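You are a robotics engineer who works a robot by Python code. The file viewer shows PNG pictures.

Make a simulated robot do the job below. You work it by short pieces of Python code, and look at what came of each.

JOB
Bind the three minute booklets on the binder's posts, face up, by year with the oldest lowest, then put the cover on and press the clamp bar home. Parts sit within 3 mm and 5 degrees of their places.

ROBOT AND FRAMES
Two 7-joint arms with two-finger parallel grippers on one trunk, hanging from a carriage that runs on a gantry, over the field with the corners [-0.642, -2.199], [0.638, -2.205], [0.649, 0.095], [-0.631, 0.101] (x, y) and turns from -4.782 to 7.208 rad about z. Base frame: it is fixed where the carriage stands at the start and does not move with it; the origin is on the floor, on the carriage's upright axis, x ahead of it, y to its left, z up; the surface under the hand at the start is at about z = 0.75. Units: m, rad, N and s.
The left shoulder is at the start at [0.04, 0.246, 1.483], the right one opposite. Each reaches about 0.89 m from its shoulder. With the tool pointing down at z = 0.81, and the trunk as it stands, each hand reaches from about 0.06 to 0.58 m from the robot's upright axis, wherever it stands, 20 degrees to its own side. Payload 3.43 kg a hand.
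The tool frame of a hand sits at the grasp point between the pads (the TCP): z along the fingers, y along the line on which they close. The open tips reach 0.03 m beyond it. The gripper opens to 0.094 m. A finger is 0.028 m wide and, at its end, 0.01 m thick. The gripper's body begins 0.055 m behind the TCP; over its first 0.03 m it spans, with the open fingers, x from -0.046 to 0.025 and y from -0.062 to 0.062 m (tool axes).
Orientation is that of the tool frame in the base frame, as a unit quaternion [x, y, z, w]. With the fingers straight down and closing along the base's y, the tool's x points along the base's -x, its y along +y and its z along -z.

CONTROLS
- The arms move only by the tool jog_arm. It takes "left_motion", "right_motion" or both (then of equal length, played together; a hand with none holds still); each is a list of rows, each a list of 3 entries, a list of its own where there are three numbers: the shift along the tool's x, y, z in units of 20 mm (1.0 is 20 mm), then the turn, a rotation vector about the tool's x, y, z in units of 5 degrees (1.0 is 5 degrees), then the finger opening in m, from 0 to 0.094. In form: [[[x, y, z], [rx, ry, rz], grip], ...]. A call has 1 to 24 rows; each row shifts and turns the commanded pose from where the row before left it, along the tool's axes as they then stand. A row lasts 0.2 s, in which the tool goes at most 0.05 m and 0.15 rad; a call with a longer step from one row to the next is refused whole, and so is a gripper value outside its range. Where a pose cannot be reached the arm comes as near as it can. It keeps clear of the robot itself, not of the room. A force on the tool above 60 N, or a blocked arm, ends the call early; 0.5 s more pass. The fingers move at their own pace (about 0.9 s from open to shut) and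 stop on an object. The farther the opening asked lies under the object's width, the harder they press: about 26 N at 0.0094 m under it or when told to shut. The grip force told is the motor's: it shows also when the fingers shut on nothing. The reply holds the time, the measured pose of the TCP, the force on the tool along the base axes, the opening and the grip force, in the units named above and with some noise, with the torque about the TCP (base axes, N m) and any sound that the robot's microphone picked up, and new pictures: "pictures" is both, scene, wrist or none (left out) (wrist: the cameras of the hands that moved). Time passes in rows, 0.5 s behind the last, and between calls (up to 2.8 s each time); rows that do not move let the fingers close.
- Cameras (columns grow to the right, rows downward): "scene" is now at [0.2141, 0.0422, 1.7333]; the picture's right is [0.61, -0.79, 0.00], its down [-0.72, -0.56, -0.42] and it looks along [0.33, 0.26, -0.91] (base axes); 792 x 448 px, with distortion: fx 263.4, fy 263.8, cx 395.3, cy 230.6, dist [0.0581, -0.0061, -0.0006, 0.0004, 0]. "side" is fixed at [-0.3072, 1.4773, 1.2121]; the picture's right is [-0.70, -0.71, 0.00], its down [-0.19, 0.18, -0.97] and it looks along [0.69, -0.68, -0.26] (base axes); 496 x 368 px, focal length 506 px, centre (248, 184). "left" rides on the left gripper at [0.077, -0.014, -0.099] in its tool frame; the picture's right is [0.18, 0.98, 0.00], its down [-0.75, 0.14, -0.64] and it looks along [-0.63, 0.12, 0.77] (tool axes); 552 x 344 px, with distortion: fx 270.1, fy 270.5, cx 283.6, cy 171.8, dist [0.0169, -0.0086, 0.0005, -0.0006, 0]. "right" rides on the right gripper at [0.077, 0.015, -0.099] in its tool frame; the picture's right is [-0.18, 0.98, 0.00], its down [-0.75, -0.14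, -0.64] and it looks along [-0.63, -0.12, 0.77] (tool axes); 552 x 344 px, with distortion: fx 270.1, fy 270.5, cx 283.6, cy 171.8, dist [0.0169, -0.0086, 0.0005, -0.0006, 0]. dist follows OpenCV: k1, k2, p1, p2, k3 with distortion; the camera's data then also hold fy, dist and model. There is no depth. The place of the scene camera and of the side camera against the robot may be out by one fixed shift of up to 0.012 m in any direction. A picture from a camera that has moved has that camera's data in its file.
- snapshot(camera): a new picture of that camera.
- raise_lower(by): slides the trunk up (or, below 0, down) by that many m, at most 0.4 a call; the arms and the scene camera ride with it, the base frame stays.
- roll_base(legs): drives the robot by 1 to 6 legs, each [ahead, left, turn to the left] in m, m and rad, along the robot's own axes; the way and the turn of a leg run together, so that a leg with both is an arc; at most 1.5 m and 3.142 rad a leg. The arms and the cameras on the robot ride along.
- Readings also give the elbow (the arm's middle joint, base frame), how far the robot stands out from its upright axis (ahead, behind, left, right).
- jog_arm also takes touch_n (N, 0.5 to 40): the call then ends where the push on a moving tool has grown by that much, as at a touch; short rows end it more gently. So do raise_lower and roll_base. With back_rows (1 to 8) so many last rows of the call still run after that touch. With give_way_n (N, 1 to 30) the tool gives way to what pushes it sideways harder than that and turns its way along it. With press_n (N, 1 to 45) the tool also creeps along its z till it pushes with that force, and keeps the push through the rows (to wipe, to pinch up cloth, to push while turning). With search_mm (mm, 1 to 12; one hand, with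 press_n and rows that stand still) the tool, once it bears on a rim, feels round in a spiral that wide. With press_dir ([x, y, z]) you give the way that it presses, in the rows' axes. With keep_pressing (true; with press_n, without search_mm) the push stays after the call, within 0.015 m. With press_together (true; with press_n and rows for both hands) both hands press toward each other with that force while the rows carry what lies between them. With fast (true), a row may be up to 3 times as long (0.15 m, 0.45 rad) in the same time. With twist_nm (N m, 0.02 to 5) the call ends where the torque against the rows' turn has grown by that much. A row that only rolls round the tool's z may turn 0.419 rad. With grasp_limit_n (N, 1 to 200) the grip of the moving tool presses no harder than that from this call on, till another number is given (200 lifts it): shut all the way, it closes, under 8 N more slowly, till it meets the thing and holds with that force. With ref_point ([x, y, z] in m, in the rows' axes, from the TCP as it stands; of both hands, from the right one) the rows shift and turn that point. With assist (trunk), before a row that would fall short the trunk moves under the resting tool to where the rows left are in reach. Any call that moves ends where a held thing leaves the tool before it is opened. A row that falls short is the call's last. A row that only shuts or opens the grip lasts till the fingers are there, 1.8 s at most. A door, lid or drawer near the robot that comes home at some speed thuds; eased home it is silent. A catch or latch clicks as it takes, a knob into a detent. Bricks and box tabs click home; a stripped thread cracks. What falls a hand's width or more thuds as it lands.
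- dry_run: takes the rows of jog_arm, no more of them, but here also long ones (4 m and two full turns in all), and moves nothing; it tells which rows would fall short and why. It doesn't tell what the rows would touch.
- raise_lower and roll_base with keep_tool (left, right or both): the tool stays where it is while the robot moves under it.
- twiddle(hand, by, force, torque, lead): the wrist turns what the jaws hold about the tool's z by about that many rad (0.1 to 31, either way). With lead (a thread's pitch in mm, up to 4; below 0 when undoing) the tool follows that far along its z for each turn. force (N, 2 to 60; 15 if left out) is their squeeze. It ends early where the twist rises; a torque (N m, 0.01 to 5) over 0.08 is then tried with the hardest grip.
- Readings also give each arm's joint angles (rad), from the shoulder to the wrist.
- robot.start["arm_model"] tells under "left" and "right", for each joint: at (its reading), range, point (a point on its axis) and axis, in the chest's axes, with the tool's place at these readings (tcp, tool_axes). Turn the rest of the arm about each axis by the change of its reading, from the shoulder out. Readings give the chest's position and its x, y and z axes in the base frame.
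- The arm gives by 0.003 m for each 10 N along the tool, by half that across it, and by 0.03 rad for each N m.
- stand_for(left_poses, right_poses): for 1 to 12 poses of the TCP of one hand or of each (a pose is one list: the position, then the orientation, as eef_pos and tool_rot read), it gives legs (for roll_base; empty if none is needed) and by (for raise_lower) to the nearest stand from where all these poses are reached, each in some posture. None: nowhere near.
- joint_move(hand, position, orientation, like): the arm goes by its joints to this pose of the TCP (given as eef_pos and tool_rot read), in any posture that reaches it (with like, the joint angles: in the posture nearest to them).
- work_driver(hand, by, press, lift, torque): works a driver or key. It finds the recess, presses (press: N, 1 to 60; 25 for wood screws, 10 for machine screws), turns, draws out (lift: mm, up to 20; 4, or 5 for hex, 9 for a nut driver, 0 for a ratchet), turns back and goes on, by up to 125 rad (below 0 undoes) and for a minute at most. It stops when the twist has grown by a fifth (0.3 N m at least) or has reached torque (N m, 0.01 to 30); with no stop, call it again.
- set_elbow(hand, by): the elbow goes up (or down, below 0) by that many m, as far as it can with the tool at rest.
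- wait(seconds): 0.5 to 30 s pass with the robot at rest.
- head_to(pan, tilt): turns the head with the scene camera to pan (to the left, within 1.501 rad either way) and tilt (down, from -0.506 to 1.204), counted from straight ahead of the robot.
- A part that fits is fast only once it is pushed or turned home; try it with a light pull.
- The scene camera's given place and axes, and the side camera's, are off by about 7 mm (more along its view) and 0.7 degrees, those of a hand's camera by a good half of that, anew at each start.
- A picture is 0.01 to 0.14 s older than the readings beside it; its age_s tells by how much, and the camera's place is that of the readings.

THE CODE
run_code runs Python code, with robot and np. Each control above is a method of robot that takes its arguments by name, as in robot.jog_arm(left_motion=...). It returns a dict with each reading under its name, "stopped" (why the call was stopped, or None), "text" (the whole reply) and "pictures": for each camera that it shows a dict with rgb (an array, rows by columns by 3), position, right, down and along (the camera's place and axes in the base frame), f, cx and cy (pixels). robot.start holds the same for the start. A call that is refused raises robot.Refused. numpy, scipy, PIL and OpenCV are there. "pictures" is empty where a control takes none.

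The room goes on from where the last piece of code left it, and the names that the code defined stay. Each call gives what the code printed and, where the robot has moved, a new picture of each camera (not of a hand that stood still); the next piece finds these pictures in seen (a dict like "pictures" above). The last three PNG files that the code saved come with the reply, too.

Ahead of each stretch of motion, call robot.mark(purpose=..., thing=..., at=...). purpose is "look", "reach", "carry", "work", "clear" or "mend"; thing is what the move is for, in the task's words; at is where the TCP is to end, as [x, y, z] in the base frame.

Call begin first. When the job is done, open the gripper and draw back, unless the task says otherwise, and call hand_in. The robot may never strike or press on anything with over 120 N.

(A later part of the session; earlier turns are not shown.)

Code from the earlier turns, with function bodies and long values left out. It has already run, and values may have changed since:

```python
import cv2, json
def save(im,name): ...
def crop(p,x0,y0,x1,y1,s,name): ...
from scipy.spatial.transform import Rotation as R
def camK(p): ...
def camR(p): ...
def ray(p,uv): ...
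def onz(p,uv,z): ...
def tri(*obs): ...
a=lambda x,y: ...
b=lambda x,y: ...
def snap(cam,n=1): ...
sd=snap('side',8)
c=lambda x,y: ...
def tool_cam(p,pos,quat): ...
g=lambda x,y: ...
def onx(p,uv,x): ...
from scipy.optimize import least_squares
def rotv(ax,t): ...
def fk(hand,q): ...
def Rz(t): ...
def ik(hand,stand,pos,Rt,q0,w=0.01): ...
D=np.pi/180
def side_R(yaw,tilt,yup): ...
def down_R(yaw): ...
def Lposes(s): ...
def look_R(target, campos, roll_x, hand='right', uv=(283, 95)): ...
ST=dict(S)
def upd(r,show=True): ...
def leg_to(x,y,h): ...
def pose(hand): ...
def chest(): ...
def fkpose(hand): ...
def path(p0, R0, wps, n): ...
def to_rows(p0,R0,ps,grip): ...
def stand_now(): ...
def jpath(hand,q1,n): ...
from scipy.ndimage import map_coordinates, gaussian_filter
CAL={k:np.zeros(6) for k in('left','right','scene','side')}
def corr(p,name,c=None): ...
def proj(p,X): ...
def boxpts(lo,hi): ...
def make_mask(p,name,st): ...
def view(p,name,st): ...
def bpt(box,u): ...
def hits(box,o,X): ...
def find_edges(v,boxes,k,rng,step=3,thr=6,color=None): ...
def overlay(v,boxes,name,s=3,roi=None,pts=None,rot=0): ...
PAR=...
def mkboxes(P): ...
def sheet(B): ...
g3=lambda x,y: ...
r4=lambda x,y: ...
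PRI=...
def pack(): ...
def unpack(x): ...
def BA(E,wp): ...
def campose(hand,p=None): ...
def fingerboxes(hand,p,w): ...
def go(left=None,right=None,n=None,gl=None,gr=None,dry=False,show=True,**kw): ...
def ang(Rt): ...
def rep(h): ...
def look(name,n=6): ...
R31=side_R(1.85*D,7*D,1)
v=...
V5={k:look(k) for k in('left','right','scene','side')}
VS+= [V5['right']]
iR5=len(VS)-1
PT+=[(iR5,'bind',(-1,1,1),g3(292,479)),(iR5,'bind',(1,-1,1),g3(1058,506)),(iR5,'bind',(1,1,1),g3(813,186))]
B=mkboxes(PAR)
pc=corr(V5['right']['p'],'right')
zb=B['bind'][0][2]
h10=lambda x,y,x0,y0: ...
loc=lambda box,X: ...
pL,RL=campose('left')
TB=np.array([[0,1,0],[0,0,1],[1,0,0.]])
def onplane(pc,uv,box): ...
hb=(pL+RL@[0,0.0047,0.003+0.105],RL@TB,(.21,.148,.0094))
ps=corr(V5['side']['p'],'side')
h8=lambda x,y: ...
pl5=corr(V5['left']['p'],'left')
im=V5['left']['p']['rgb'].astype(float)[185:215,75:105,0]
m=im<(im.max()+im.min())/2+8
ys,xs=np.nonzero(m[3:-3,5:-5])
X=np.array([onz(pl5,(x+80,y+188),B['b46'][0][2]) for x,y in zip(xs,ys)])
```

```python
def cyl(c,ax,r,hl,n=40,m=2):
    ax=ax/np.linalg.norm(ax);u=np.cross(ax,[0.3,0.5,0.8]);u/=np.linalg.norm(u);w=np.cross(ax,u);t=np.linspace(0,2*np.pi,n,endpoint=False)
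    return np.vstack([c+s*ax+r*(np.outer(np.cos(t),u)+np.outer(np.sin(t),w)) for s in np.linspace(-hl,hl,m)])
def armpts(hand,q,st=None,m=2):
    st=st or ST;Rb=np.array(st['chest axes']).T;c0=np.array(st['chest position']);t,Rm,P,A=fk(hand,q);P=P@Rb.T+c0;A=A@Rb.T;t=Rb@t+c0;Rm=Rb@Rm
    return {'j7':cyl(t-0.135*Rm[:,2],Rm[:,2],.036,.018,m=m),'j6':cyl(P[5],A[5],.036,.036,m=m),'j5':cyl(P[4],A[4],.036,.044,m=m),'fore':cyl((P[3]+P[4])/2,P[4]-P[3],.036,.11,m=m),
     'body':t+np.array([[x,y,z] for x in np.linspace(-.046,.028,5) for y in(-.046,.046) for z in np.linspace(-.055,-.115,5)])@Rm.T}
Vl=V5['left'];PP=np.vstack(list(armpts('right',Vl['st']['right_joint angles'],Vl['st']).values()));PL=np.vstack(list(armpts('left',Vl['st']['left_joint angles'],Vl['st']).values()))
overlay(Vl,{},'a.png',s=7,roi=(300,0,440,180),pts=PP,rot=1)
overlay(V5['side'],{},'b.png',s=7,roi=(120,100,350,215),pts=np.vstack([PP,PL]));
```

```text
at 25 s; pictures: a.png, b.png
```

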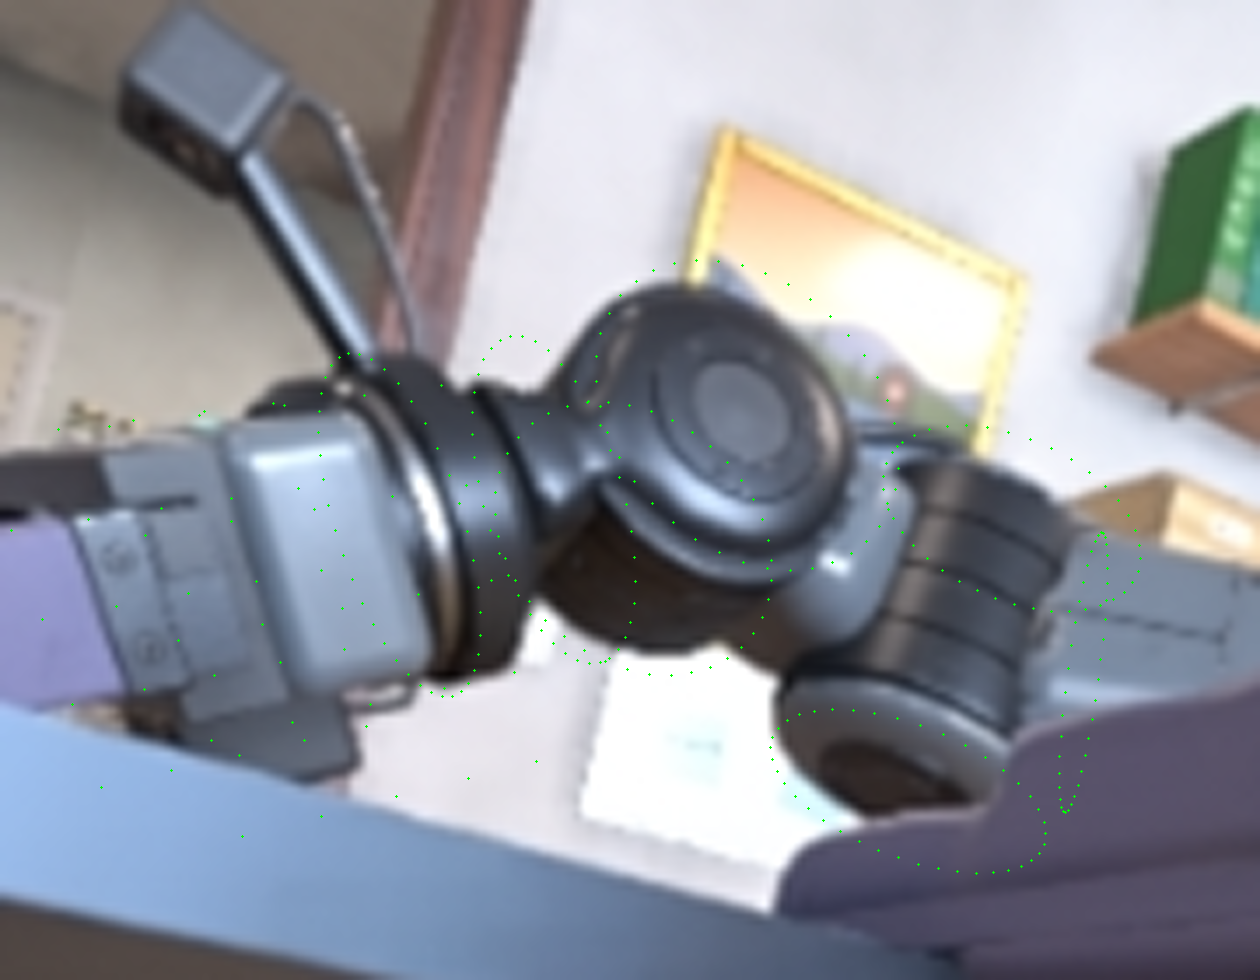

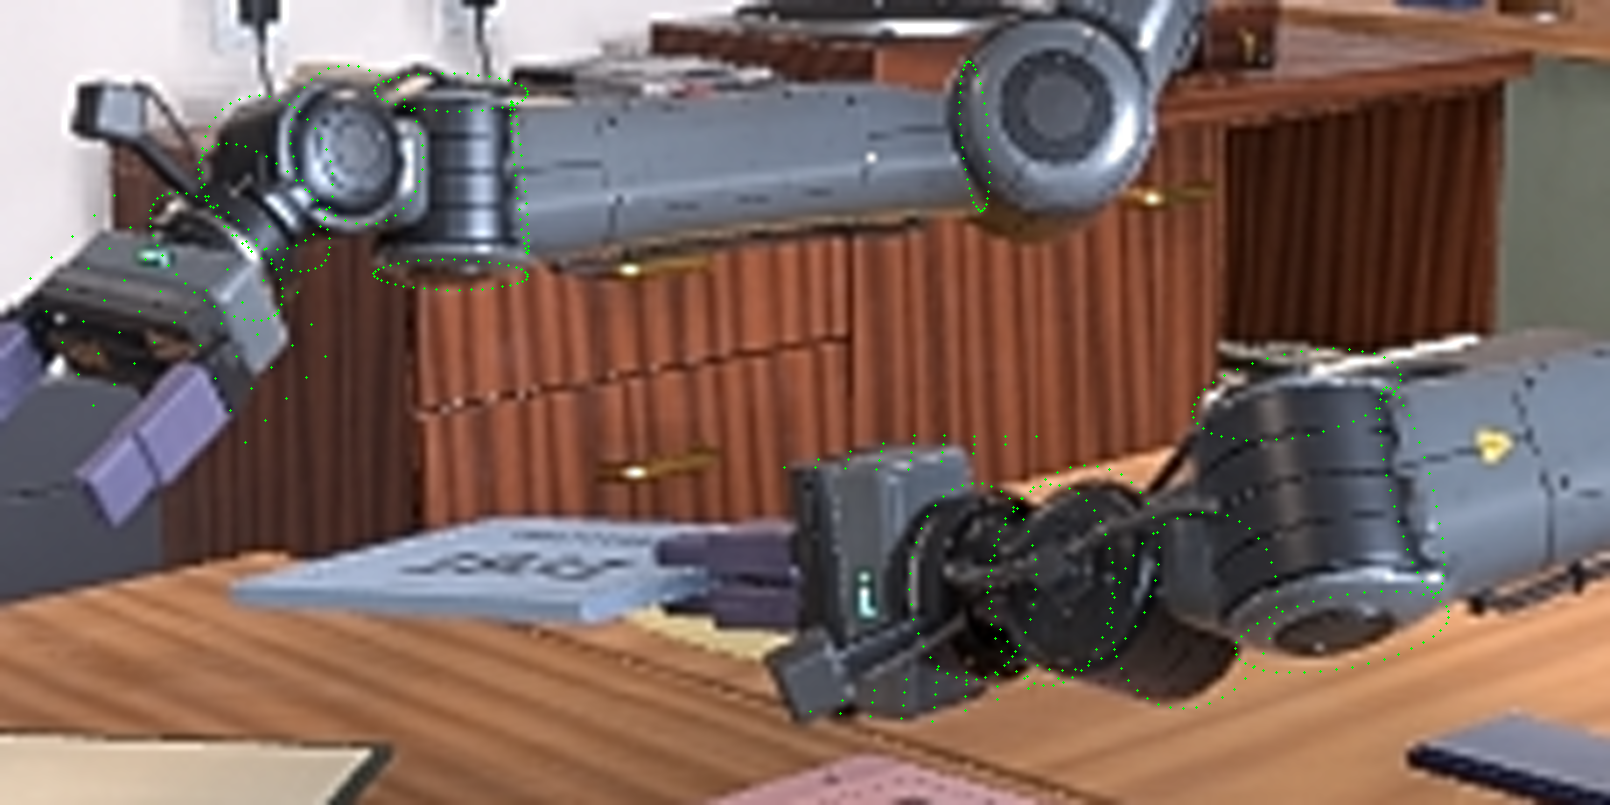

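```python
def ik3(hand,pos,Rt,q3,q0,st=None):
    st=st or ST;Rb=np.array(st['chest axes']).T;p=Rb.T@(pos-np.array(st['chest position']));Rr=Rb.T@Rt;q=np.array(q0,float);q[2]=q3;I=[0,1,3,4,5,6]
    for it in range(60):
        t,Rm,P,A=fk(hand,q);e=np.r_[p-t,0.3*R.from_matrix(Rr@Rm.T).as_rotvec()]
        J=np.vstack([np.cross(A,t-P).T,0.3*A.T])[:,I];dq=np.linalg.solve(J.T@J+1e-5*np.eye(6),J.T@e);q[I]+=dq*min(1,.2/max(1e-9,np.abs(dq).max()))
        if np.linalg.norm(e)<1e-5: break
    return q,np.linalg.norm(e)
def boxdist(box,X):
    h=np.array(box[2])/2;l=(X-box[0])@box[1]+[0,0,h[2]];d=np.abs(l)-h;return (np.linalg.norm(np.maximum(d,0),axis=1)+np.minimum(d.max(1),0)).min()
def clear(hand,q,obs,st=None):
    return {k:(round(1000*min(boxdist(B[o],X) for o in obs)),round(1000*(X[:,2].min()-0.75))) for k,X in armpts(hand,q,st,m=7).items()}
yawB=PAR['bind'][2];PC=np.array([0.9944,0.8078,0])
for tilt,zh in[(7,0.785),(7,0.775),(8,0.77),(6,0.78)]:
    Rt=side_R(yawB,tilt*D,1);p=PC+[0,0,zh]-0.203*Rt[:,2];print(tilt,zh,p)
    for q3 in(-0.2,-0.5,-0.8,-1.1,-1.4,-1.7):
        q,e=ik3('left',p,Rt,q3,[0.53,0.25,-1.09,1.12,0.27,-0.02,-0.9]);print('  ',q.round(2),round(e,4),(fk('left',q)[2][3][2]+1.263).round(3),clear('left',q,['b46','b38']))
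```

```text
7 0.785 [0.8374 0.6815 0.8097]
   [ 0.25 -0.12 -0.2   1.06 -0.32  0.08 -1.71] 0.0 0.946 {'j7': (35, 38), 'j6': (13, 42), 'j5': (18, 47), 'fore': (67, 76), 'body': (53, 21)}
   [ 0.3   0.02 -0.5   1.08 -0.09  0.13 -1.43] 0.0 0.947 {'j7': (35, 38), 'j6': (19, 42), 'j5': (22, 50), 'fore': (67, 79), 'body': (53, 21)}
   [ 0.39  0.14 -0.8   1.08  0.13  0.12 -1.16] 0.0 0.958 {'j7': (35, 38), 'j6': (16, 36), 'j5': (21, 46), 'fore': (65, 80), 'body': (53, 21)}
   [ 0.51  0.22 -1.1   1.06  0.33  0.08 -0.9 ] 0.0 0.976 {'j7': (35, 38), 'j6': (8, 32), 'j5': (16, 40), 'fore': (62, 80), 'body': (53, 21)}
   [ 0.64  0.26 -1.4   1.03  0.5  -0.   -0.66] 0.0 0.998 {'j7': (35, 38), 'j6': (5, 32), 'j5': (10, 37), 'fore': (59, 80), 'body': (53, 21)}
   [ 0.78  0.26 -1.7   1.    0.65 -0.11 -0.43] 0.0 1.022 {'j7': (35, 38), 'j6': (6, 35), 'j5': (8, 37), 'fore': (58, 82), 'body': (53, 21)}
7 0.775 [0.8374 0.6815 0.7997]
   [ 0.26 -0.12 -0.2   1.01 -0.32  0.12 -1.72] 0.0 0.947 {'j7': (30, 28), 'j6': (2, 32), 'j5': (9, 39), 'fore': (63, 70), 'body': (53, 11)}
   [ 0.31  0.01 -0.5   1.03 -0.09  0.16 -1.44] 0.0 0.949 {'j7': (30, 28), 'j6': (10, 32), 'j5': (14, 42), 'fore': (62, 73), 'body': (53, 11)}
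   [ 0.4   0.13 -0.8   1.03  0.13  0.16 -1.16] 0.0 0.959 {'j7': (30, 28), 'j6': (7, 26), 'j5': (13, 38), 'fore': (60, 74), 'body': (53, 11)}
   [ 0.51  0.2  -1.1   1.01  0.34  0.11 -0.9 ] 0.0 0.975 {'j7': (30, 28), 'j6': (2, 22), 'j5': (9, 32), 'fore': (57, 73), 'body': (53, 11)}
   [ 0.64  0.24 -1.4   0.98  0.51  0.03 -0.66] 0.0 0.995 {'j7': (30, 28), 'j6': (-3, 22), 'j5': (3, 29), 'fore': (53, 73), 'body': (53, 11)}
   [ 0.77  0.24 -1.7   0.94  0.65 -0.08 -0.42] 0.0 1.018 {'j7': (30, 28), 'j6': (-3, 25), 'j5': (-1, 29), 'fore': (51, 74), 'body': (53, 11)}
8 0.77 [0.8378 0.6818 0.7983]
   [ 0.26 -0.12 -0.2   1.02 -0.31  0.1  -1.72] 0.0 0.947 {'j7': (31, 29), 'j6': (4, 34), 'j5': (11, 41), 'fore': (63, 71), 'body': (53, 10)}
   [ 0.31  0.01 -0.5   1.04 -0.1   0.14 -1.44] 0.0 0.949 {'j7': (31, 29), 'j6': (11, 34), 'j5': (15, 43), 'fore': (62, 74), 'body': (53, 10)}
   [ 0.4   0.13 -0.8   1.04  0.12  0.14 -1.16] 0.0 0.959 {'j7': (31, 29), 'j6': (9, 27), 'j5': (14, 39), 'fore': (61, 75), 'body': (53, 10)}
   [ 0.51  0.2  -1.1   1.02  0.32  0.09 -0.9 ] 0.0 0.976 {'j7': (31, 29), 'j6': (2, 24), 'j5': (10, 34), 'fore': (58, 75), 'body': (53, 10)}
   [ 0.64  0.24 -1.4   0.99  0.49  0.01 -0.66] 0.0 0.996 {'j7': (31, 29), 'j6': (-1, 24), 'j5': (4, 31), 'fore': (55, 75), 'body': (53, 10)}
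   [ 0.77  0.24 -1.7   0.95  0.64 -0.1  -0.42] 0.0 1.019 {'j7': (31, 29), 'j6': (-2, 27), 'j5': (2, 31), 'fore': (53, 77), 'body': (53, 10)}
6 0.78 [0.8371 0.6813 0.8012]
   [ 0.26 -0.12 -0.2   1.01 -0.32  0.14 -1.72] 0.0 0.947 {'j7': (29, 28), 'j6': (1, 30), 'j5': (8, 38), 'fore': (62, 69), 'body': (53, 11)}
   [ 0.31  0.01 -0.5   1.03 -0.09  0.18 -1.44] 0.0 0.948 {'j7': (29, 28), 'j6': (8, 31), 'j5': (12, 40), 'fore': (61, 72), 'body': (53, 11)}
   [ 0.39  0.12 -0.8   1.03  0.14  0.18 -1.16] 0.0 0.958 {'j7': (29, 28), 'j6': (6, 24), 'j5': (11, 36), 'fore': (59, 72), 'body': (53, 11)}
   [ 0.51  0.2  -1.1   1.    0.35  0.13 -0.9 ] 0.0 0.975 {'j7': (29, 28), 'j6': (1, 21), 'j5': (7, 30), 'fore': (56, 71), 'body': (53, 11)}
   [ 0.63  0.23 -1.4   0.97  0.53  0.05 -0.66] 0.0 0.995 {'j7': (29, 28), 'j6': (-4, 21), 'j5': (1, 26), 'fore': (52, 71), 'body': (53, 11)}
   [ 0.76  0.23 -1.7   0.93  0.67 -0.07 -0.42] 0.0 1.016 {'j7': (29, 28), 'j6': (-4, 23), 'j5': (-3, 26), 'fore': (49, 72), 'body': (53, 11)}
at 25 s; pictures: none, as the robot has not moved
```

```python
Rt=side_R(yawB,5*D,1);p=PC+[0,0,0.816]-0.203*Rt[:,2];print(p)
go(left=[(p,Rt)],n=[9])
V6={k:look(k,10) for k in('left','right','side')}
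overlay(V6['right'],{},'a.png',s=5,roi=(130,20,420,250))
overlay(V6['left'],{},'b.png',s=7,roi=(200,0,340,130),rot=1)
overlay(V6['side'],{},'c.png',s=7,roi=(75,150,260,235));
```

```text
[0.8368 0.6811 0.8337]
left [0.8382 0.6781 0.8327] yaw/tilt/roll [38.52  5.26 -0.01] read [0.8385, 0.6786, 0.8326] F [-0.7, 0.0, -2.2] T [-0.14, 0.18, -0.02] w 0.0085 25.6 q [0.293, 0.059, -0.548, 1.162, -0.056, 0.105, -1.381]
at 27 s; pictures: scene, left, side, a.png, b.png, c.png
```

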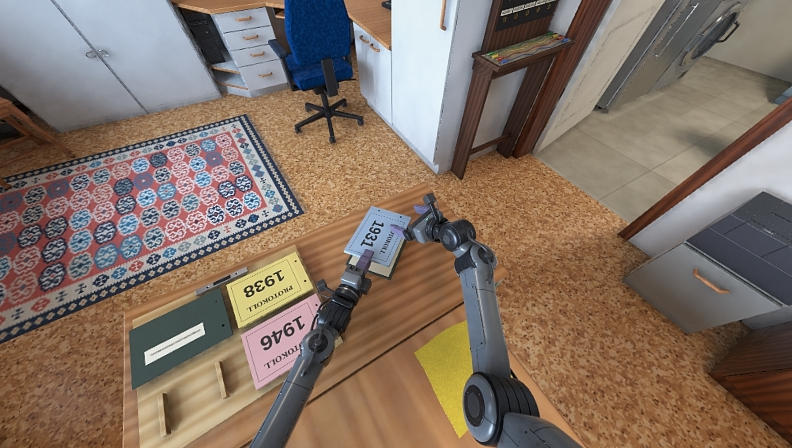

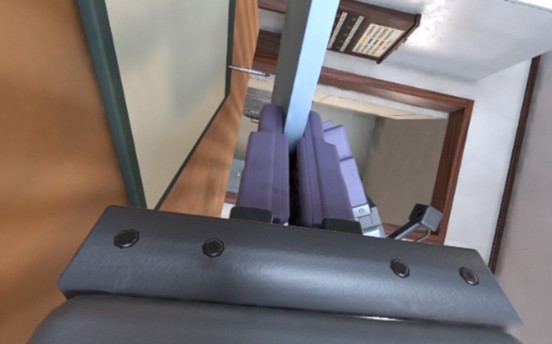

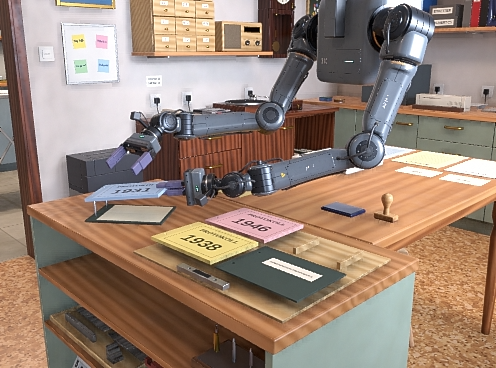

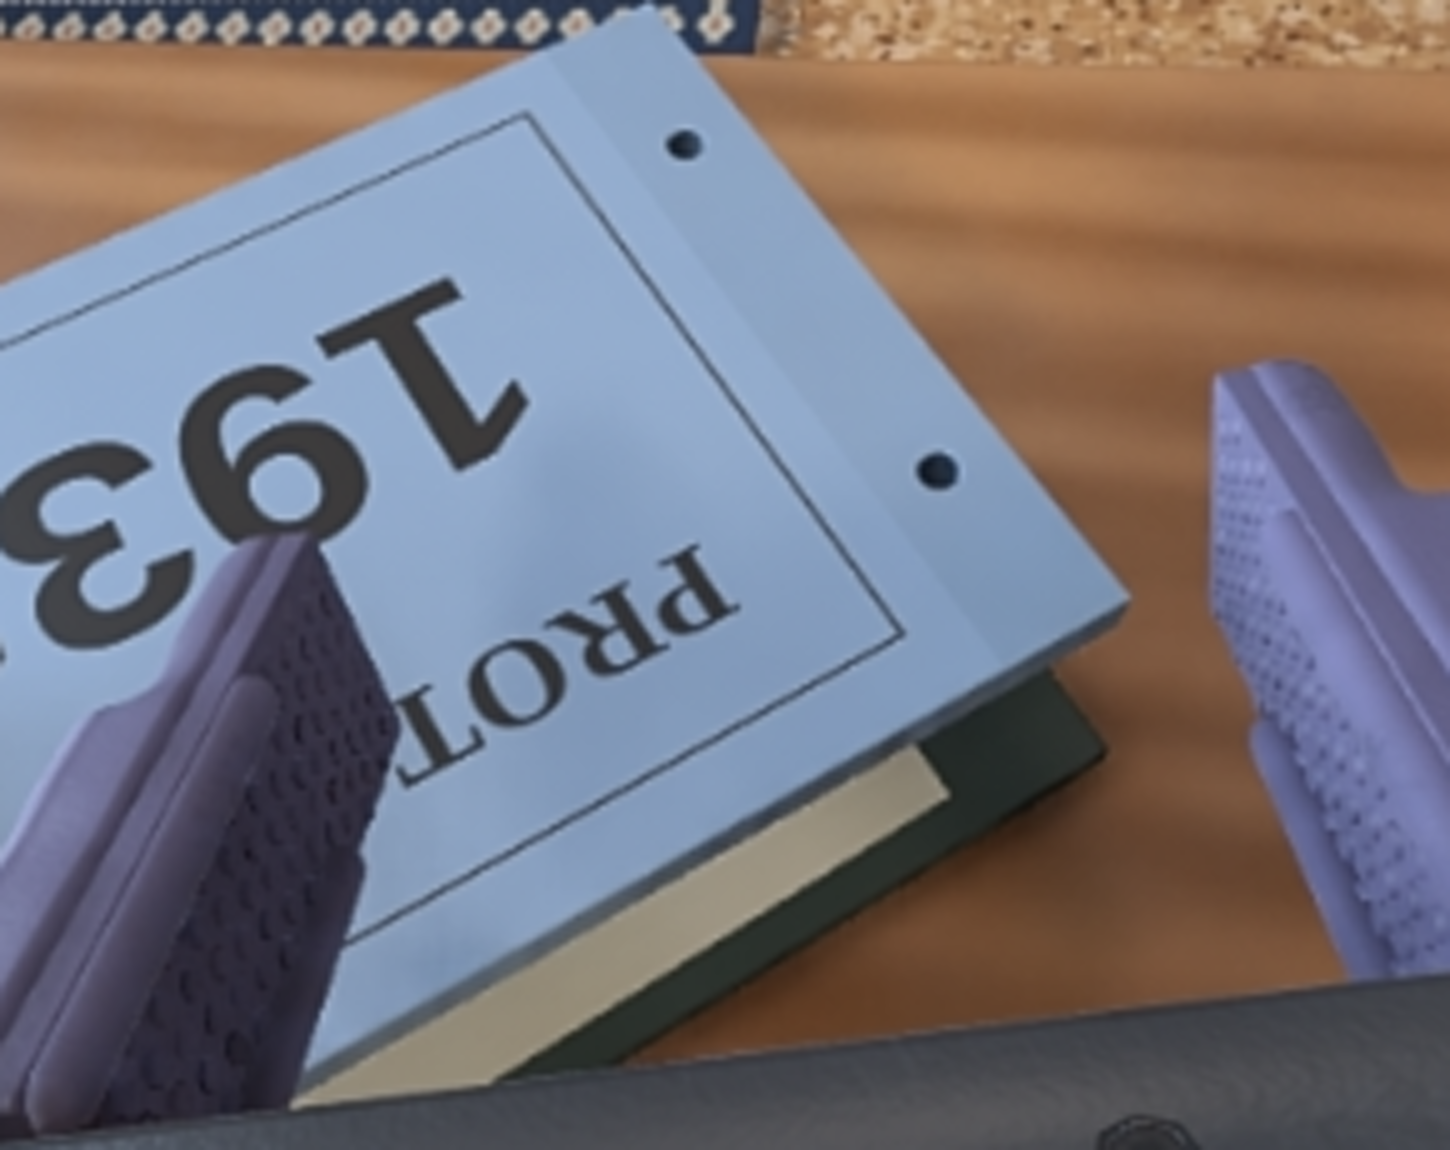

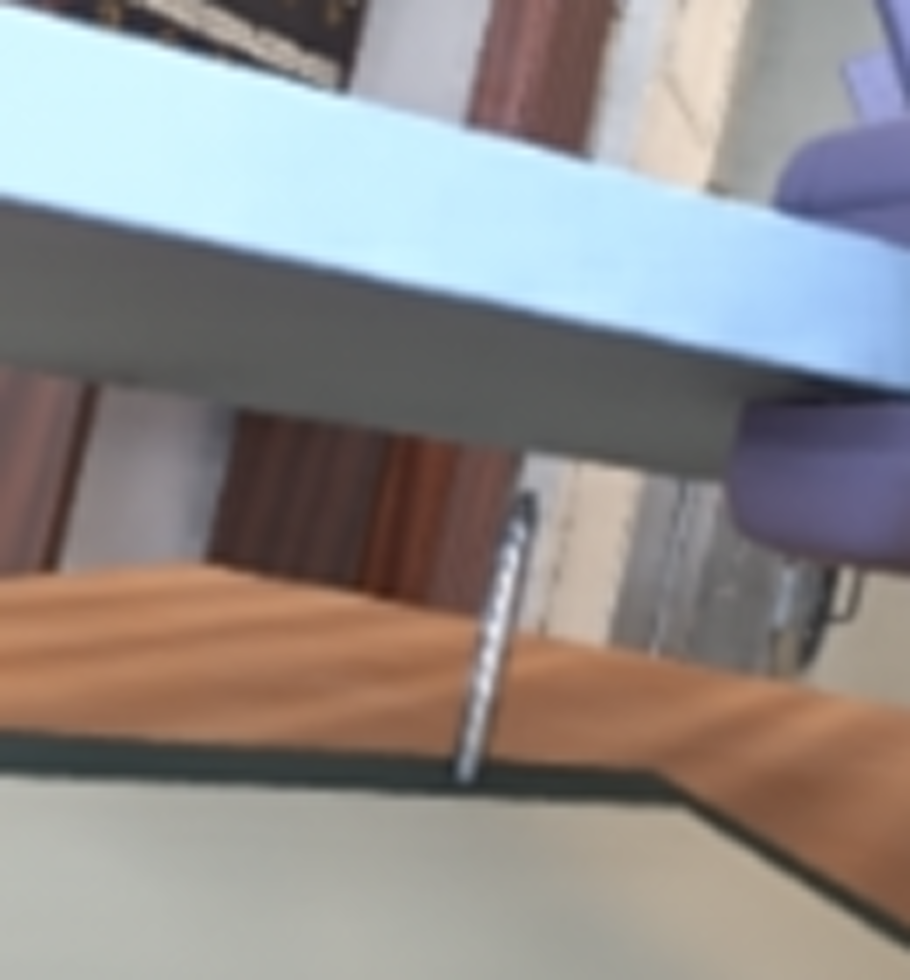

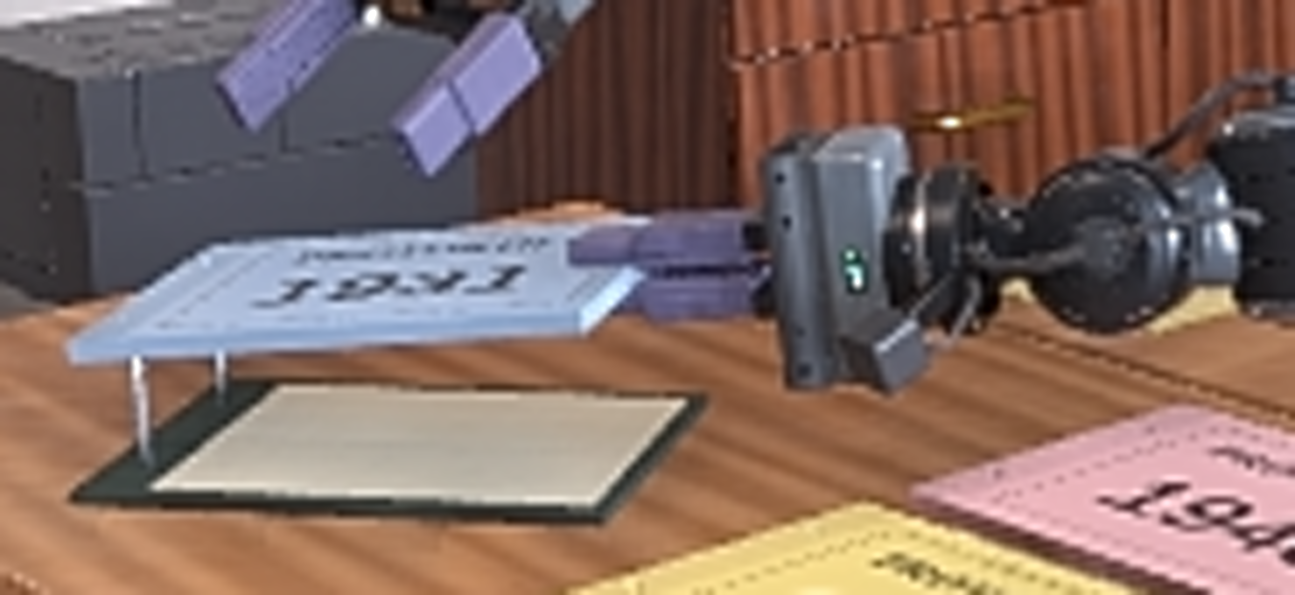

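```python
REF=V5['right'];print(REF['p']['position'],V6['right']['p']['position'],R.from_matrix(camR(REF['p']).T@camR(V6['right']['p'])).as_rotvec())
def shift(v0,v1,roi):
    x0,y0,x1,y1=roi;A=v0['im'][y0:y1,x0:x1].mean(2).astype(np.float32);Bm=v1['im'][y0:y1,x0:x1].mean(2).astype(np.float32)
    cc,W=cv2.findTransformECC(A,Bm,np.eye(2,3,dtype=np.float32),cv2.MOTION_TRANSLATION);return W[:,2],round(cc,3)
for roi in[(330,0,450,30),(0,35,70,100),(335,160,365,190),(500,20,550,90)]: print(shift(REF,V6['right'],roi))
def blob(v,uv,r=7,dark=True):
    g=v['p']['rgb'].astype(float).mean(2);uv=np.array(uv,float)
    for it in range(3):
        t=np.arange(-r,r+.01,.25);X,Y=np.meshgrid(uv[0]+t,uv[1]+t);I=map_coordinates(g,[Y,X],order=3);rr=np.hypot(X-uv[0],Y-uv[1])
        bg=np.median(I[(rr>r-1.5)&(rr<r)]);d=(bg-I) if dark else (I-bg);d[rr>r]=0
        core=np.median(d[d>0.4*d.max()]);m=d>0.45*core;uv=np.array([X[m].mean(),Y[m].mean()])
    return uv,round(2*np.sqrt(m.sum()/16/np.pi),2)
def fit_held(v,box,holes_uv,hx=0.093,Rprior=None,rngs=(4,2,1.5),pc=None):
    pc=pc or corr(v['p'],v['name']);HL=np.array([[hx,.04,0],[hx,-.04,0]]);Rp=box[1] if Rprior is None else Rprior
    mk=lambda x,b:(b[0]+x[:3],b[1]@R.from_rotvec(x[3:6]).as_matrix(),b[2])
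    for rng in (0,)+tuple(rngs):
        E=find_edges(v,{'h':box},'h',rng,step=2) if rng else None
        def res(x):
            b_=mk(x,box);o=[R.from_matrix(Rp.T@b_[1]).as_rotvec()/np.array([.003,.015,.05])*.3,[x[6]],x[:3]/.01*.3]
            if holes_uv is not None: o.append(3*(proj(pc,b_[0]+HL@b_[1].T)-holes_uv).ravel())
            if E is not None: o.append(((proj(pc,bpt(b_,E[0]))-E[1])*E[2]).sum(1)+x[6])
            return np.concatenate(o)
        s=least_squares(res,np.zeros(7),loss='soft_l1',f_scale=.4,x_scale=[.001]*6+[1]);box=mk(s.x,box)
    print(' fit: n',len(s.fun),'med',np.median(np.abs(s.fun)).round(2),'bias',s.x[6].round(2),'holes res',(s.fun[7:11]/3).round(2),'ang',ang(box[1]@TB.T))
    return box,box[0]+HL@box[1].T
v=V6['right'];hu=[blob(v,(266.3,48.6)),blob(v,(317,113.8))];print(hu);hu=np.array([h[0] for h in hu])
pL,RL=campose('left');hb=(pL+RL@[0,0.0047,0.110],RL@TB,(.21,.148,.009))
hb,H=fit_held(v,hb,hu);print(H,'in tool',(H-pL)@RL)
pc=corr(REF['p'],'right');tips=[h10(247,109,245,50),h10(728,735,245,50)]
print([blob(REF,t,4,False) for t in tips])
for z in(0.800,0.802,0.804,0.806):
    X=np.array([onz(pc,t,z) for t in tips]);print(z,X[:,:2].ravel(),np.linalg.norm(X[0]-X[1]))
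pc6=corr(v['p'],'right')
for z in(0.816,0.818,0.820,0.822):
    X=np.array([onz(pc6,t,z) for t in hu]);print(z,X[:,:2].ravel(),np.linalg.norm(X[0]-X[1]))
pl6=corr(V6['left']['p'],'left');r7=lambda x,y:(339-((y+.5)/7-.5),(x+.5)/7-.5)
for uv in[(466,783),(527,490),(533,450)]:
    o,d=ray(pl6,r7(*uv));t=((np.array([1.0194,0.7763])-o[:2])@d[:2])/(d[:2]@d[:2]);print(o+t*d)
```

```text
[1.0257 0.6611 1.0034] [1.0274 0.6612 1.0041] [-0.0015  0.0016  0.0013]
(array([-0.521,  0.137], dtype=float32), 0.962)
(array([-0.9862,  0.028 ], dtype=float32), 0.999)
(array([-2.7139,  0.6657], dtype=float32), 0.985)
(array([-0.8303,  0.2293], dtype=float32), 0.99)
[(array([266.2994,  48.5693]), np.float64(6.47)), (array([317.0085, 113.8687]), np.float64(7.81))]
 fit: n 334 med 0.08 bias 0.08 holes res [ 0.18 -0.09  0.03 -0.31] ang [38.57  5.49 -0.28]
[[0.9711 0.8399 0.816 ]
 [1.021  0.7774 0.8164]] in tool [[ 0.0438  0.0022  0.2055]
 [-0.0362  0.0026  0.2056]]
[(array([269.1877,  60.8348]), np.float64(2.65)), (array([317.1888, 123.4323]), np.float64(3.14))]
0.8 [0.9688 0.8409 1.0193 0.7782] 0.0805143253571262
0.802 [0.9694 0.8392 1.0194 0.7771] 0.07971728219793374
0.804 [0.97   0.8374 1.0195 0.776 ] 0.07892023903874114
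0.806 [0.9705 0.8357 1.0196 0.7748] 0.07812319587954866
0.816 [0.971  0.8398 1.021  0.7774] 0.08003078280589522
0.818 [0.9716 0.838  1.0211 0.7762] 0.07917359581683232
0.82 [0.9722 0.8361 1.0212 0.7749] 0.07831640882776957
0.822 [0.9728 0.8342 1.0212 0.7737] 0.07745922183870659
[1.0202 0.774  0.7532]
[1.0199 0.7747 0.8008]
[1.0198 0.7751 0.8072]
at 27 s; pictures: none, as the robot has not moved
```

```python
def hp(v):
    g=np.log(v['p']['rgb'].astype(float).mean(2)+10);return gaussian_filter(g,0.8)-gaussian_filter(g,2.5)
def rays(pc,uv):
    K,d=camK(pc);n=cv2.undistortPoints(uv.reshape(-1,1,2).astype(float),K,d)[:,0];return np.c_[n,np.ones(len(n))]@camR(pc).T
PCREF=corr(REF['p'],'right');H0=hp(REF)
yy,xx=np.mgrid[6:338,6:546];uv0=np.c_[xx.ravel(),yy.ravel()]
m=cv2.dilate(REF['mask'],np.ones((9,9),np.uint8));m[175:,:135]=1;m[48:150,:36]=1;m[:85,520:]=1
gm=np.hypot(*np.gradient(H0));keep=(m[uv0[:,1],uv0[:,0]]==0)&(gm[uv0[:,1],uv0[:,0]]>0.012);uv0=uv0[keep]
d0=rays(PCREF,uv0);o0=PCREF['position'];Xz=lambda z:o0+d0*((z-o0[2])/d0[:,2])[:,None]
tm=np.zeros((344,552),np.uint8);cv2.fillPoly(tm,[np.array([(0,25),(523,36),(552,180),(552,344),(0,344)],np.int32)],1)
inn=cv2.erode(tm,np.ones((11,11),np.uint8))[uv0[:,1],uv0[:,0]]>0;out=cv2.dilate(tm,np.ones((11,11),np.uint8))[uv0[:,1],uv0[:,0]]==0
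Xr=np.where(out[:,None],Xz(0.0),Xz(0.753));isb=inn&(uv0[:,0]>85)&(uv0[:,0]<365)
pm=np.zeros((344,552),np.uint8);cv2.line(pm,(269,60),(276,93),1,12);cv2.line(pm,(317,123),(316,149),1,12)
use=(inn|(out&(np.arange(len(out))%4==0)))&(pm[uv0[:,1],uv0[:,0]]==0);I0=H0[uv0[:,1],uv0[:,0]];print(inn.sum(),out.sum(),isb.sum())
def register(v,excl=(),binder=True):
    H1=hp(v);m=np.zeros((344,552),np.uint8);pc=corr(v['p'],'right')
    for bx in excl: cv2.fillConvexPoly(m,cv2.convexHull(proj(pc,bpt(bx,boxpts((-1,-1,-1),(1,1,1)))).round().astype(np.int32)),1)
    m=cv2.dilate(m|v['mask'],np.ones((13,13),np.uint8));u=proj(pc,Xr).round().astype(int)
    ok=use&(u[:,0]>5)&(u[:,0]<546)&(u[:,1]>5)&(u[:,1]<338);ok[ok]&=m[u[ok,1],u[ok,0]]==0
    if not binder: ok&=~isb
    x=np.zeros(6)
    for sg in(2.5,1.2,0):
        Ha=gaussian_filter(H0,sg)[uv0[ok,1],uv0[ok,0]];Hb=gaussian_filter(H1,sg)
        def res(x):
            u=proj(corr(pc,'right',x),Xr[ok]);return np.r_[(map_coordinates(Hb,[u[:,1],u[:,0]],order=1,mode='nearest')-Ha)/(0.01/(1+sg)),x/np.r_[[.001]*3,[.003]*3]]
        s=least_squares(res,x,loss='soft_l1',x_scale=.001,diff_step=None);x=s.x
    print(' reg',ok.sum(),(ok&isb).sum(),x,np.median(np.abs(s.fun)).round(2));return corr(pc,'right',x)
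POST=np.array([onz(PCREF,t,0.8015) for t in tips]);print(POST)
def hole_err(H):
    e=POST.mean(0)-H.mean(0);f=lambda X:np.arctan2(*(X[0]-X[1])[1::-1]);return e,f(POST)-f(H)
for bd in(True,False):
    pc=register(v,[hb],bd);print(pc['position']-PCREF['position']);hb2,H=fit_held(v,hb,hu,pc=pc,Rprior=RL@TB);print(H,hole_err(H))
```

```text
8914 9370 7401
[[0.9693 0.8396 0.8015]
 [1.0194 0.7774 0.8015]]
 reg 5619 1903 [-0.0007  0.0001  0.0005  0.0014 -0.0006 -0.0012] 0.52
[0.0009 0.0001 0.0002]
 fit: n 316 med 0.07 bias 0.09 holes res [ 0.16 -0.08  0.   -0.31] ang [38.64  5.45 -0.21]
[[0.9701 0.8401 0.8158]
 [1.02   0.7776 0.8161]] (array([-0.0007, -0.0004, -0.0145]), np.float64(0.0033387844358552243))
 reg 3716 0 [-0.0006 -0.      0.0005  0.0014 -0.0007 -0.0012] 0.47
[0.001  0.0002 0.0003]
 fit: n 312 med 0.07 bias 0.08 holes res [ 0.15 -0.09  0.01 -0.33] ang [38.65  5.46 -0.2 ]
[[0.9701 0.8403 0.8158]
 [1.0201 0.7778 0.8161]] (array([-0.0007, -0.0006, -0.0145]), np.float64(0.0030759692526576288))
at 27 s; pictures: none, as the robot has not moved
```

```python
HS={}
def set_held(hb):
    pL,RL=campose('left');HS['box']=hb;HS['tool']=(pL,RL);HS['rel']=(RL.T@(hb[0]-pL),RL.T@hb[1])
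HS['hx']=0.093;set_held(hb2)
def holes(b_): return b_[0]+np.array([[HS['hx'],.04,0],[HS['hx'],-.04,0]])@b_[1].T
def nudge(d,dyaw=0,dtilt=0,droll=0,n=2,hand='left',still=0,**kw):
    pL,RL=campose(hand);c_=holes(HS['box']).mean(0)-HS['box'][1][:,2]*HS['box'][2][2]/2
    dR=Rz(dyaw)@rotv((-np.sin(yawB),np.cos(yawB),0),dtilt)@rotv((np.cos(yawB),np.sin(yawB),0),droll)
    T=(c_+d+dR@(pL-c_),dR@RL);b_=HS['box'];HS['box']=(c_+d+dR@(b_[0]-c_),dR@b_[1],b_[2])
    r=go(**{hand:[T]+([T] if still else [])},n=[n]+([still] if still else []),**kw)
    if r is None or r['stopped']:
        p2,R2=campose(hand);dR=R2@RL.T;HS['box']=(p2+dR@(b_[0]-pL),dR@b_[1],b_[2])
    return r
def measure(useholes=True,binder=True,dark=True,pics=True):
    v=look('right',10);hb=HS['box'];pc=register(v,[hb],binder);pL,RL=campose('left')
    hu=None
    if useholes:
        bl=[blob(v,u,dark=dark) for u in proj(pc,holes(hb))];hu=np.array([x[0] for x in bl]);print(' blobs',[x[1] for x in bl])
    hb,H=fit_held(v,hb,hu,hx=HS['hx'],pc=pc,Rprior=RL@TB);HS['box']=hb;HS['v']=v;HS['pc']=pc
    e,dy=hole_err(H-hb[1][:,2]*hb[2][2]/2);print(' mid-hole to post (mm)',(e[:2]*1e3).round(2),'along/across',(e@Rz(yawB)*1e3)[:2].round(2),'dyaw',round(dy/D,2),'top z',H[:,2])
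    if pics:
        crop(v['p'],235,15,375,190,7,'a.png');vl=look('left');overlay(vl,{},'b.png',s=5,roi=(170,0,340,200),rot=1)
    return np.r_[e[:2],0],dy
nudge(np.array([-0.0003,0.0,-0.0048]),dyaw=0.003,n=2,touch_n=2.5)
e,dy=measure()
```

```text
left [0.8382 0.6784 0.8284] yaw/tilt/roll [39.07  5.15 -0.03] read [0.8401, 0.6777, 0.8271] F [0.0, 0.0, -2.1] T [-0.14, 0.2, 0.02] w 0.0085 25.9 q [0.291, 0.052, -0.548, 1.148, -0.044, 0.115, -1.388]
 reg 5619 1842 [ 0.0002 -0.0007  0.     -0.0001  0.0005  0.0015] 0.61
 blobs [np.float64(6.41), np.float64(7.57)]
 fit: n 234 med 0.17 bias 0.3 holes res [-0.28 -0.32  0.01 -1.16] ang [39.5   5.41 -0.13]
 mid-hole to post (mm) [ 0.53 -1.74] along/across [-0.67 -1.69] dyaw -0.67 top z [0.8119 0.8121]
at 28 s; pictures: scene, left, side, a.png, b.png
```

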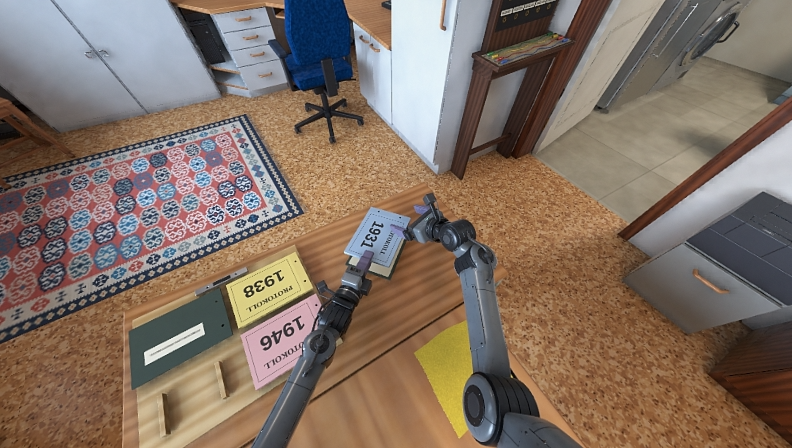

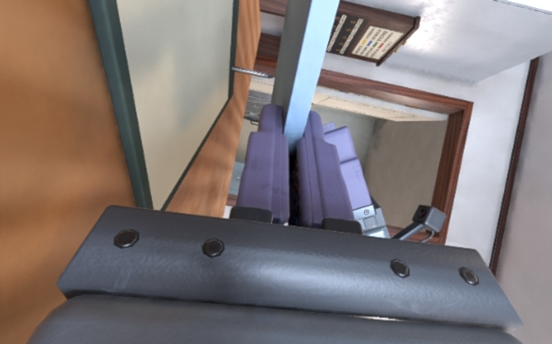

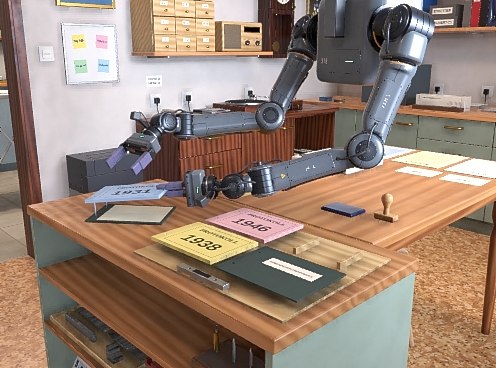

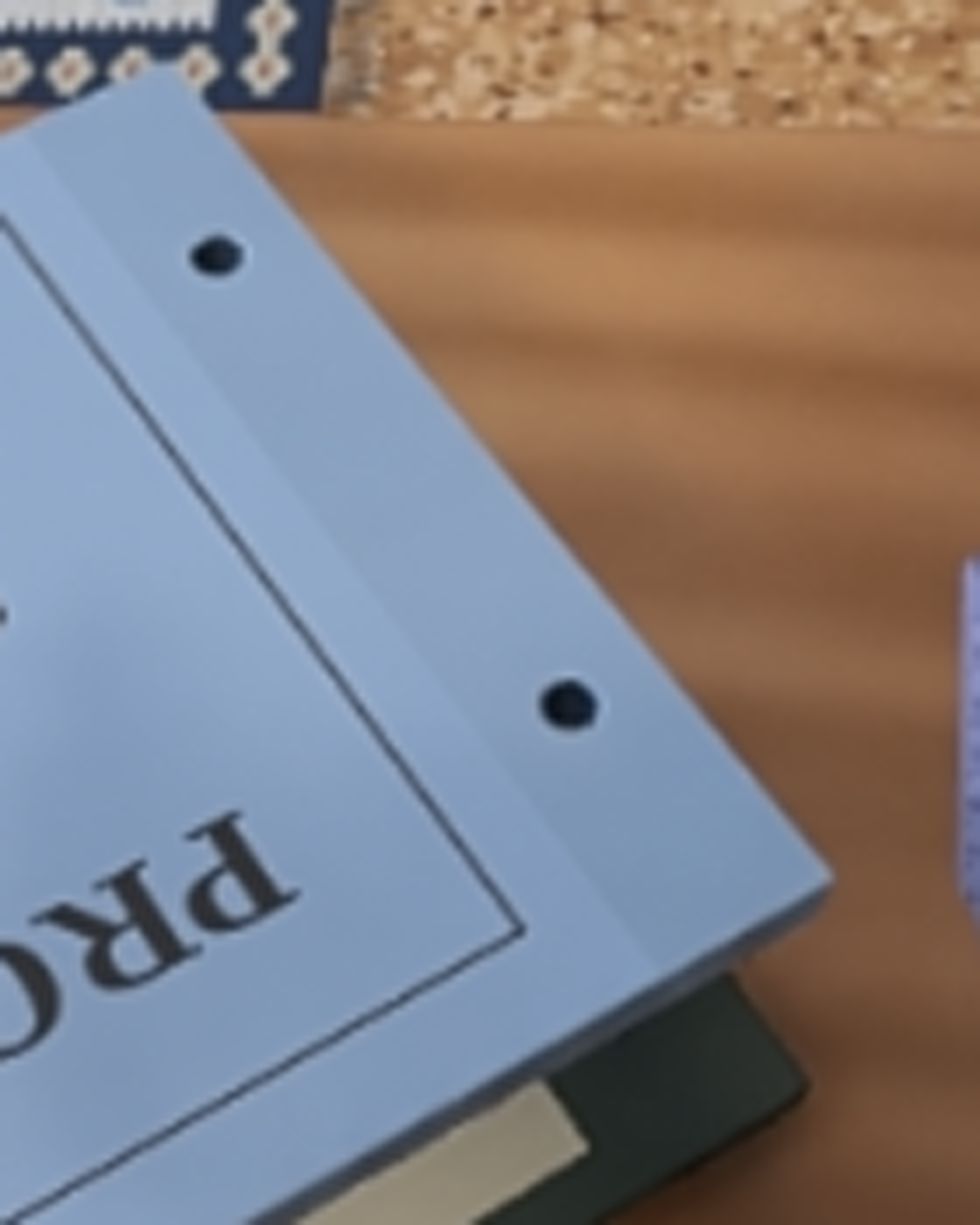

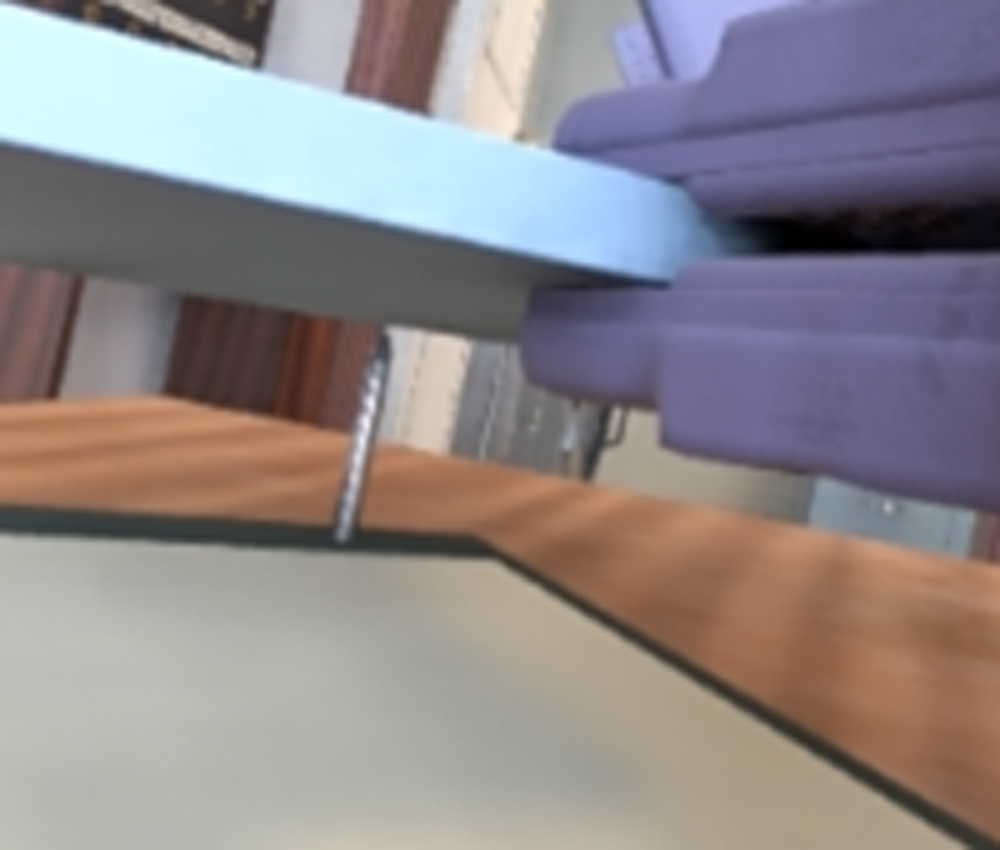

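```python
def top_edges(v,pc,box,rng,step=2,thr=5):
    H,W=v['mask'].shape;U=[];Q=[];N=[]
    for ax,s0 in((0,1),(0,-1),(1,1),(1,-1)):
        u=np.ones((300,3));u[:,1-ax]=s0;u[:,ax]=np.linspace(-1,1,300);uv=proj(pc,bpt(box,u))
        ok=(uv[:,0]>rng+3)&(uv[:,0]<W-rng-4)&(uv[:,1]>rng+3)&(uv[:,1]<H-rng-4)
        tg=np.gradient(uv,axis=0);ln=np.linalg.norm(tg,axis=1);sl=np.cumsum(np.minimum(ln,20));tg/=np.maximum(ln,1e-9)[:,None]
        ok&=(sl>3)&(sl<sl[-1]-3)&(np.r_[True,np.diff(sl//step)>0]);ui=u.copy();ui[:,1-ax]*=.98;inn=proj(pc,bpt(box,ui))-uv
        for i in np.where(ok)[0]:
            if v['mask'][int(uv[i,1]),int(uv[i,0])]: continue
            n=np.array([-tg[i,1],tg[i,0]]);n*=-np.sign(n@inn[i]);ts=np.arange(-rng-1.5,rng+1.51,0.25);pr_=0
            for dt in(-1,0,1):
                xy=uv[i]+dt*tg[i]+ts[:,None]*n;pr_=pr_+np.stack([map_coordinates(v['im'][...,ch],[xy[:,1],xy[:,0]],order=1,mode='nearest') for ch in range(3)],1)/3
            gr=np.linalg.norm(pr_[6:]-pr_[:-6],axis=1)/1.5;tt=ts[3:-3]
            js=[j for j in range(2,len(gr)-2) if gr[j]>=gr[j-2:j+3].max() and gr[j]>max(thr,.4*gr.max())]
            if not js: continue
            j=js[0];den=gr[j-2]-2*gr[j]+gr[j+2];t=tt[j]+(0.25*(gr[j-2]-gr[j+2])/den if den<-1e-6 else 0)
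            U.append(u[i]);Q.append(uv[i]+t*n);N.append(n)
    return np.array(U).reshape(-1,3),np.array(Q).reshape(-1,2),np.array(N).reshape(-1,2)
def fit_held(v,box,holes_uv,hx=0.093,Rprior=None,rngs=(3,1.5),pc=None,sig=(.003,.015,.05)):
    pc=pc or corr(v['p'],v['name']);HL=np.array([[hx,.04,0],[hx,-.04,0]]);Rp=box[1] if Rprior is None else Rprior
    mk=lambda x,b:(b[0]+x[:3],b[1]@R.from_rotvec(x[3:6]).as_matrix(),b[2])
    for rng in (0,)+tuple(rngs):
        E=top_edges(v,pc,box,rng) if rng else None
        def res(x):
            b_=mk(x,box);o=[R.from_matrix(Rp.T@b_[1]).as_rotvec()/np.array(sig)*.3,[10*(x[6]-.08)],x[:3]/.01*.3]
            if holes_uv is not None: o.append(4*(proj(pc,b_[0]+HL@b_[1].T)-holes_uv).ravel())
            if E is not None: o.append(((proj(pc,bpt(b_,E[0]))-E[1])*E[2]).sum(1)+x[6])
            return np.concatenate(o)
        s=least_squares(res,np.zeros(7),loss='soft_l1' if rng else 'linear',f_scale=.4,x_scale=[.001]*6+[1]);box=mk(s.x,box)
    print(' fit: n',len(s.fun),'med',np.median(np.abs(s.fun)).round(2),'bias',s.x[6].round(2),'holes res',(s.fun[7:11]/4).round(2),'ang',ang(box[1]@TB.T))
    return box,box[0]+HL@box[1].T
e,dy=measure(pics=False)
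pc=register(V6['right'],[hb2]);_,H=fit_held(V6['right'],hb2,hu,pc=pc);print(H,hole_err(H))
```

```text
reg 5744 1988 [ 0.0002 -0.0007  0.     -0.0001  0.0004  0.0015] 0.59
 blobs [np.float64(6.41), np.float64(7.56)]
 fit: n 323 med 0.05 bias 0.08 holes res [ 0.15  0.09  0.08 -0.07] ang [39.13  5.33 -0.02]
 mid-hole to post (mm) [ 0.16 -0.86] along/across [-0.41 -0.77] dyaw -0.28 top z [0.8123 0.8123]
 reg 5680 1967 [-0.0007  0.0001  0.0005  0.0014 -0.0006 -0.0012] 0.52
 fit: n 328 med 0.06 bias 0.1 holes res [ 0.21 -0.06  0.05 -0.21] ang [38.62  5.43 -0.18]
[[0.9701 0.84   0.8159]
 [1.0201 0.7775 0.8161]] (array([-0.0008, -0.0003, -0.0145]), np.float64(0.0037085937480907383))
at 28 s; pictures: none, as the robot has not moved
```

```python
def nudges(steps,n,hand='left',gl=None,**kw):
    # steps: cumulative (d, dyaw, dtilt) about the middle of the holes
    pL,RL=campose(hand);b_=HS['box'];c_=holes(b_).mean(0)-b_[1][:,2]*b_[2][2]/2;W=[]
    for d,dyaw,dtilt in steps:
        dR=Rz(dyaw)@rotv((-np.sin(yawB),np.cos(yawB),0),dtilt);W.append((c_+d+dR@(pL-c_),dR@RL))
    r=go(**{hand:W},n=n,gl=gl,**kw)
    p2,R2=campose(hand) if (r is None or r['stopped']) else W[-1]
    dR=R2@RL.T;HS['box']=(p2+dR@(b_[0]-pL),dR@b_[1],b_[2]);return r
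Z=np.array([0,0,1.])
c0=np.array([0.0002,-0.0006,0])
nudges([(c0-0.001*Z,0,0),(c0-0.012*Z,0,0)],[1,5],touch_n=2.5)
e,dy=measure(useholes=False)
```

```text
left [0.8382 0.6788 0.8163] yaw/tilt/roll [38.98  5.11  0.12] read [0.8401, 0.6773, 0.8152] F [-0.2, -0.3, -2.1] T [-0.11, 0.11, -0.01] w 0.0085 25.4 q [0.3, 0.044, -0.553, 1.098, -0.04, 0.155, -1.389]
 reg 5303 1484 [ 0.0004 -0.0008 -0.     -0.0003  0.0003  0.0014] 0.6
 fit: n 304 med 0.04 bias 0.07 holes res [-0.02 -0.02 -0.02  0.01] ang [39.06  5.28 -0.13]
 mid-hole to post (mm) [-0.38 -0.27] along/across [-0.47  0.03] dyaw -0.23 top z [0.8007 0.8008]
at 30 s; pictures: scene, left, side, a.png, b.png
```

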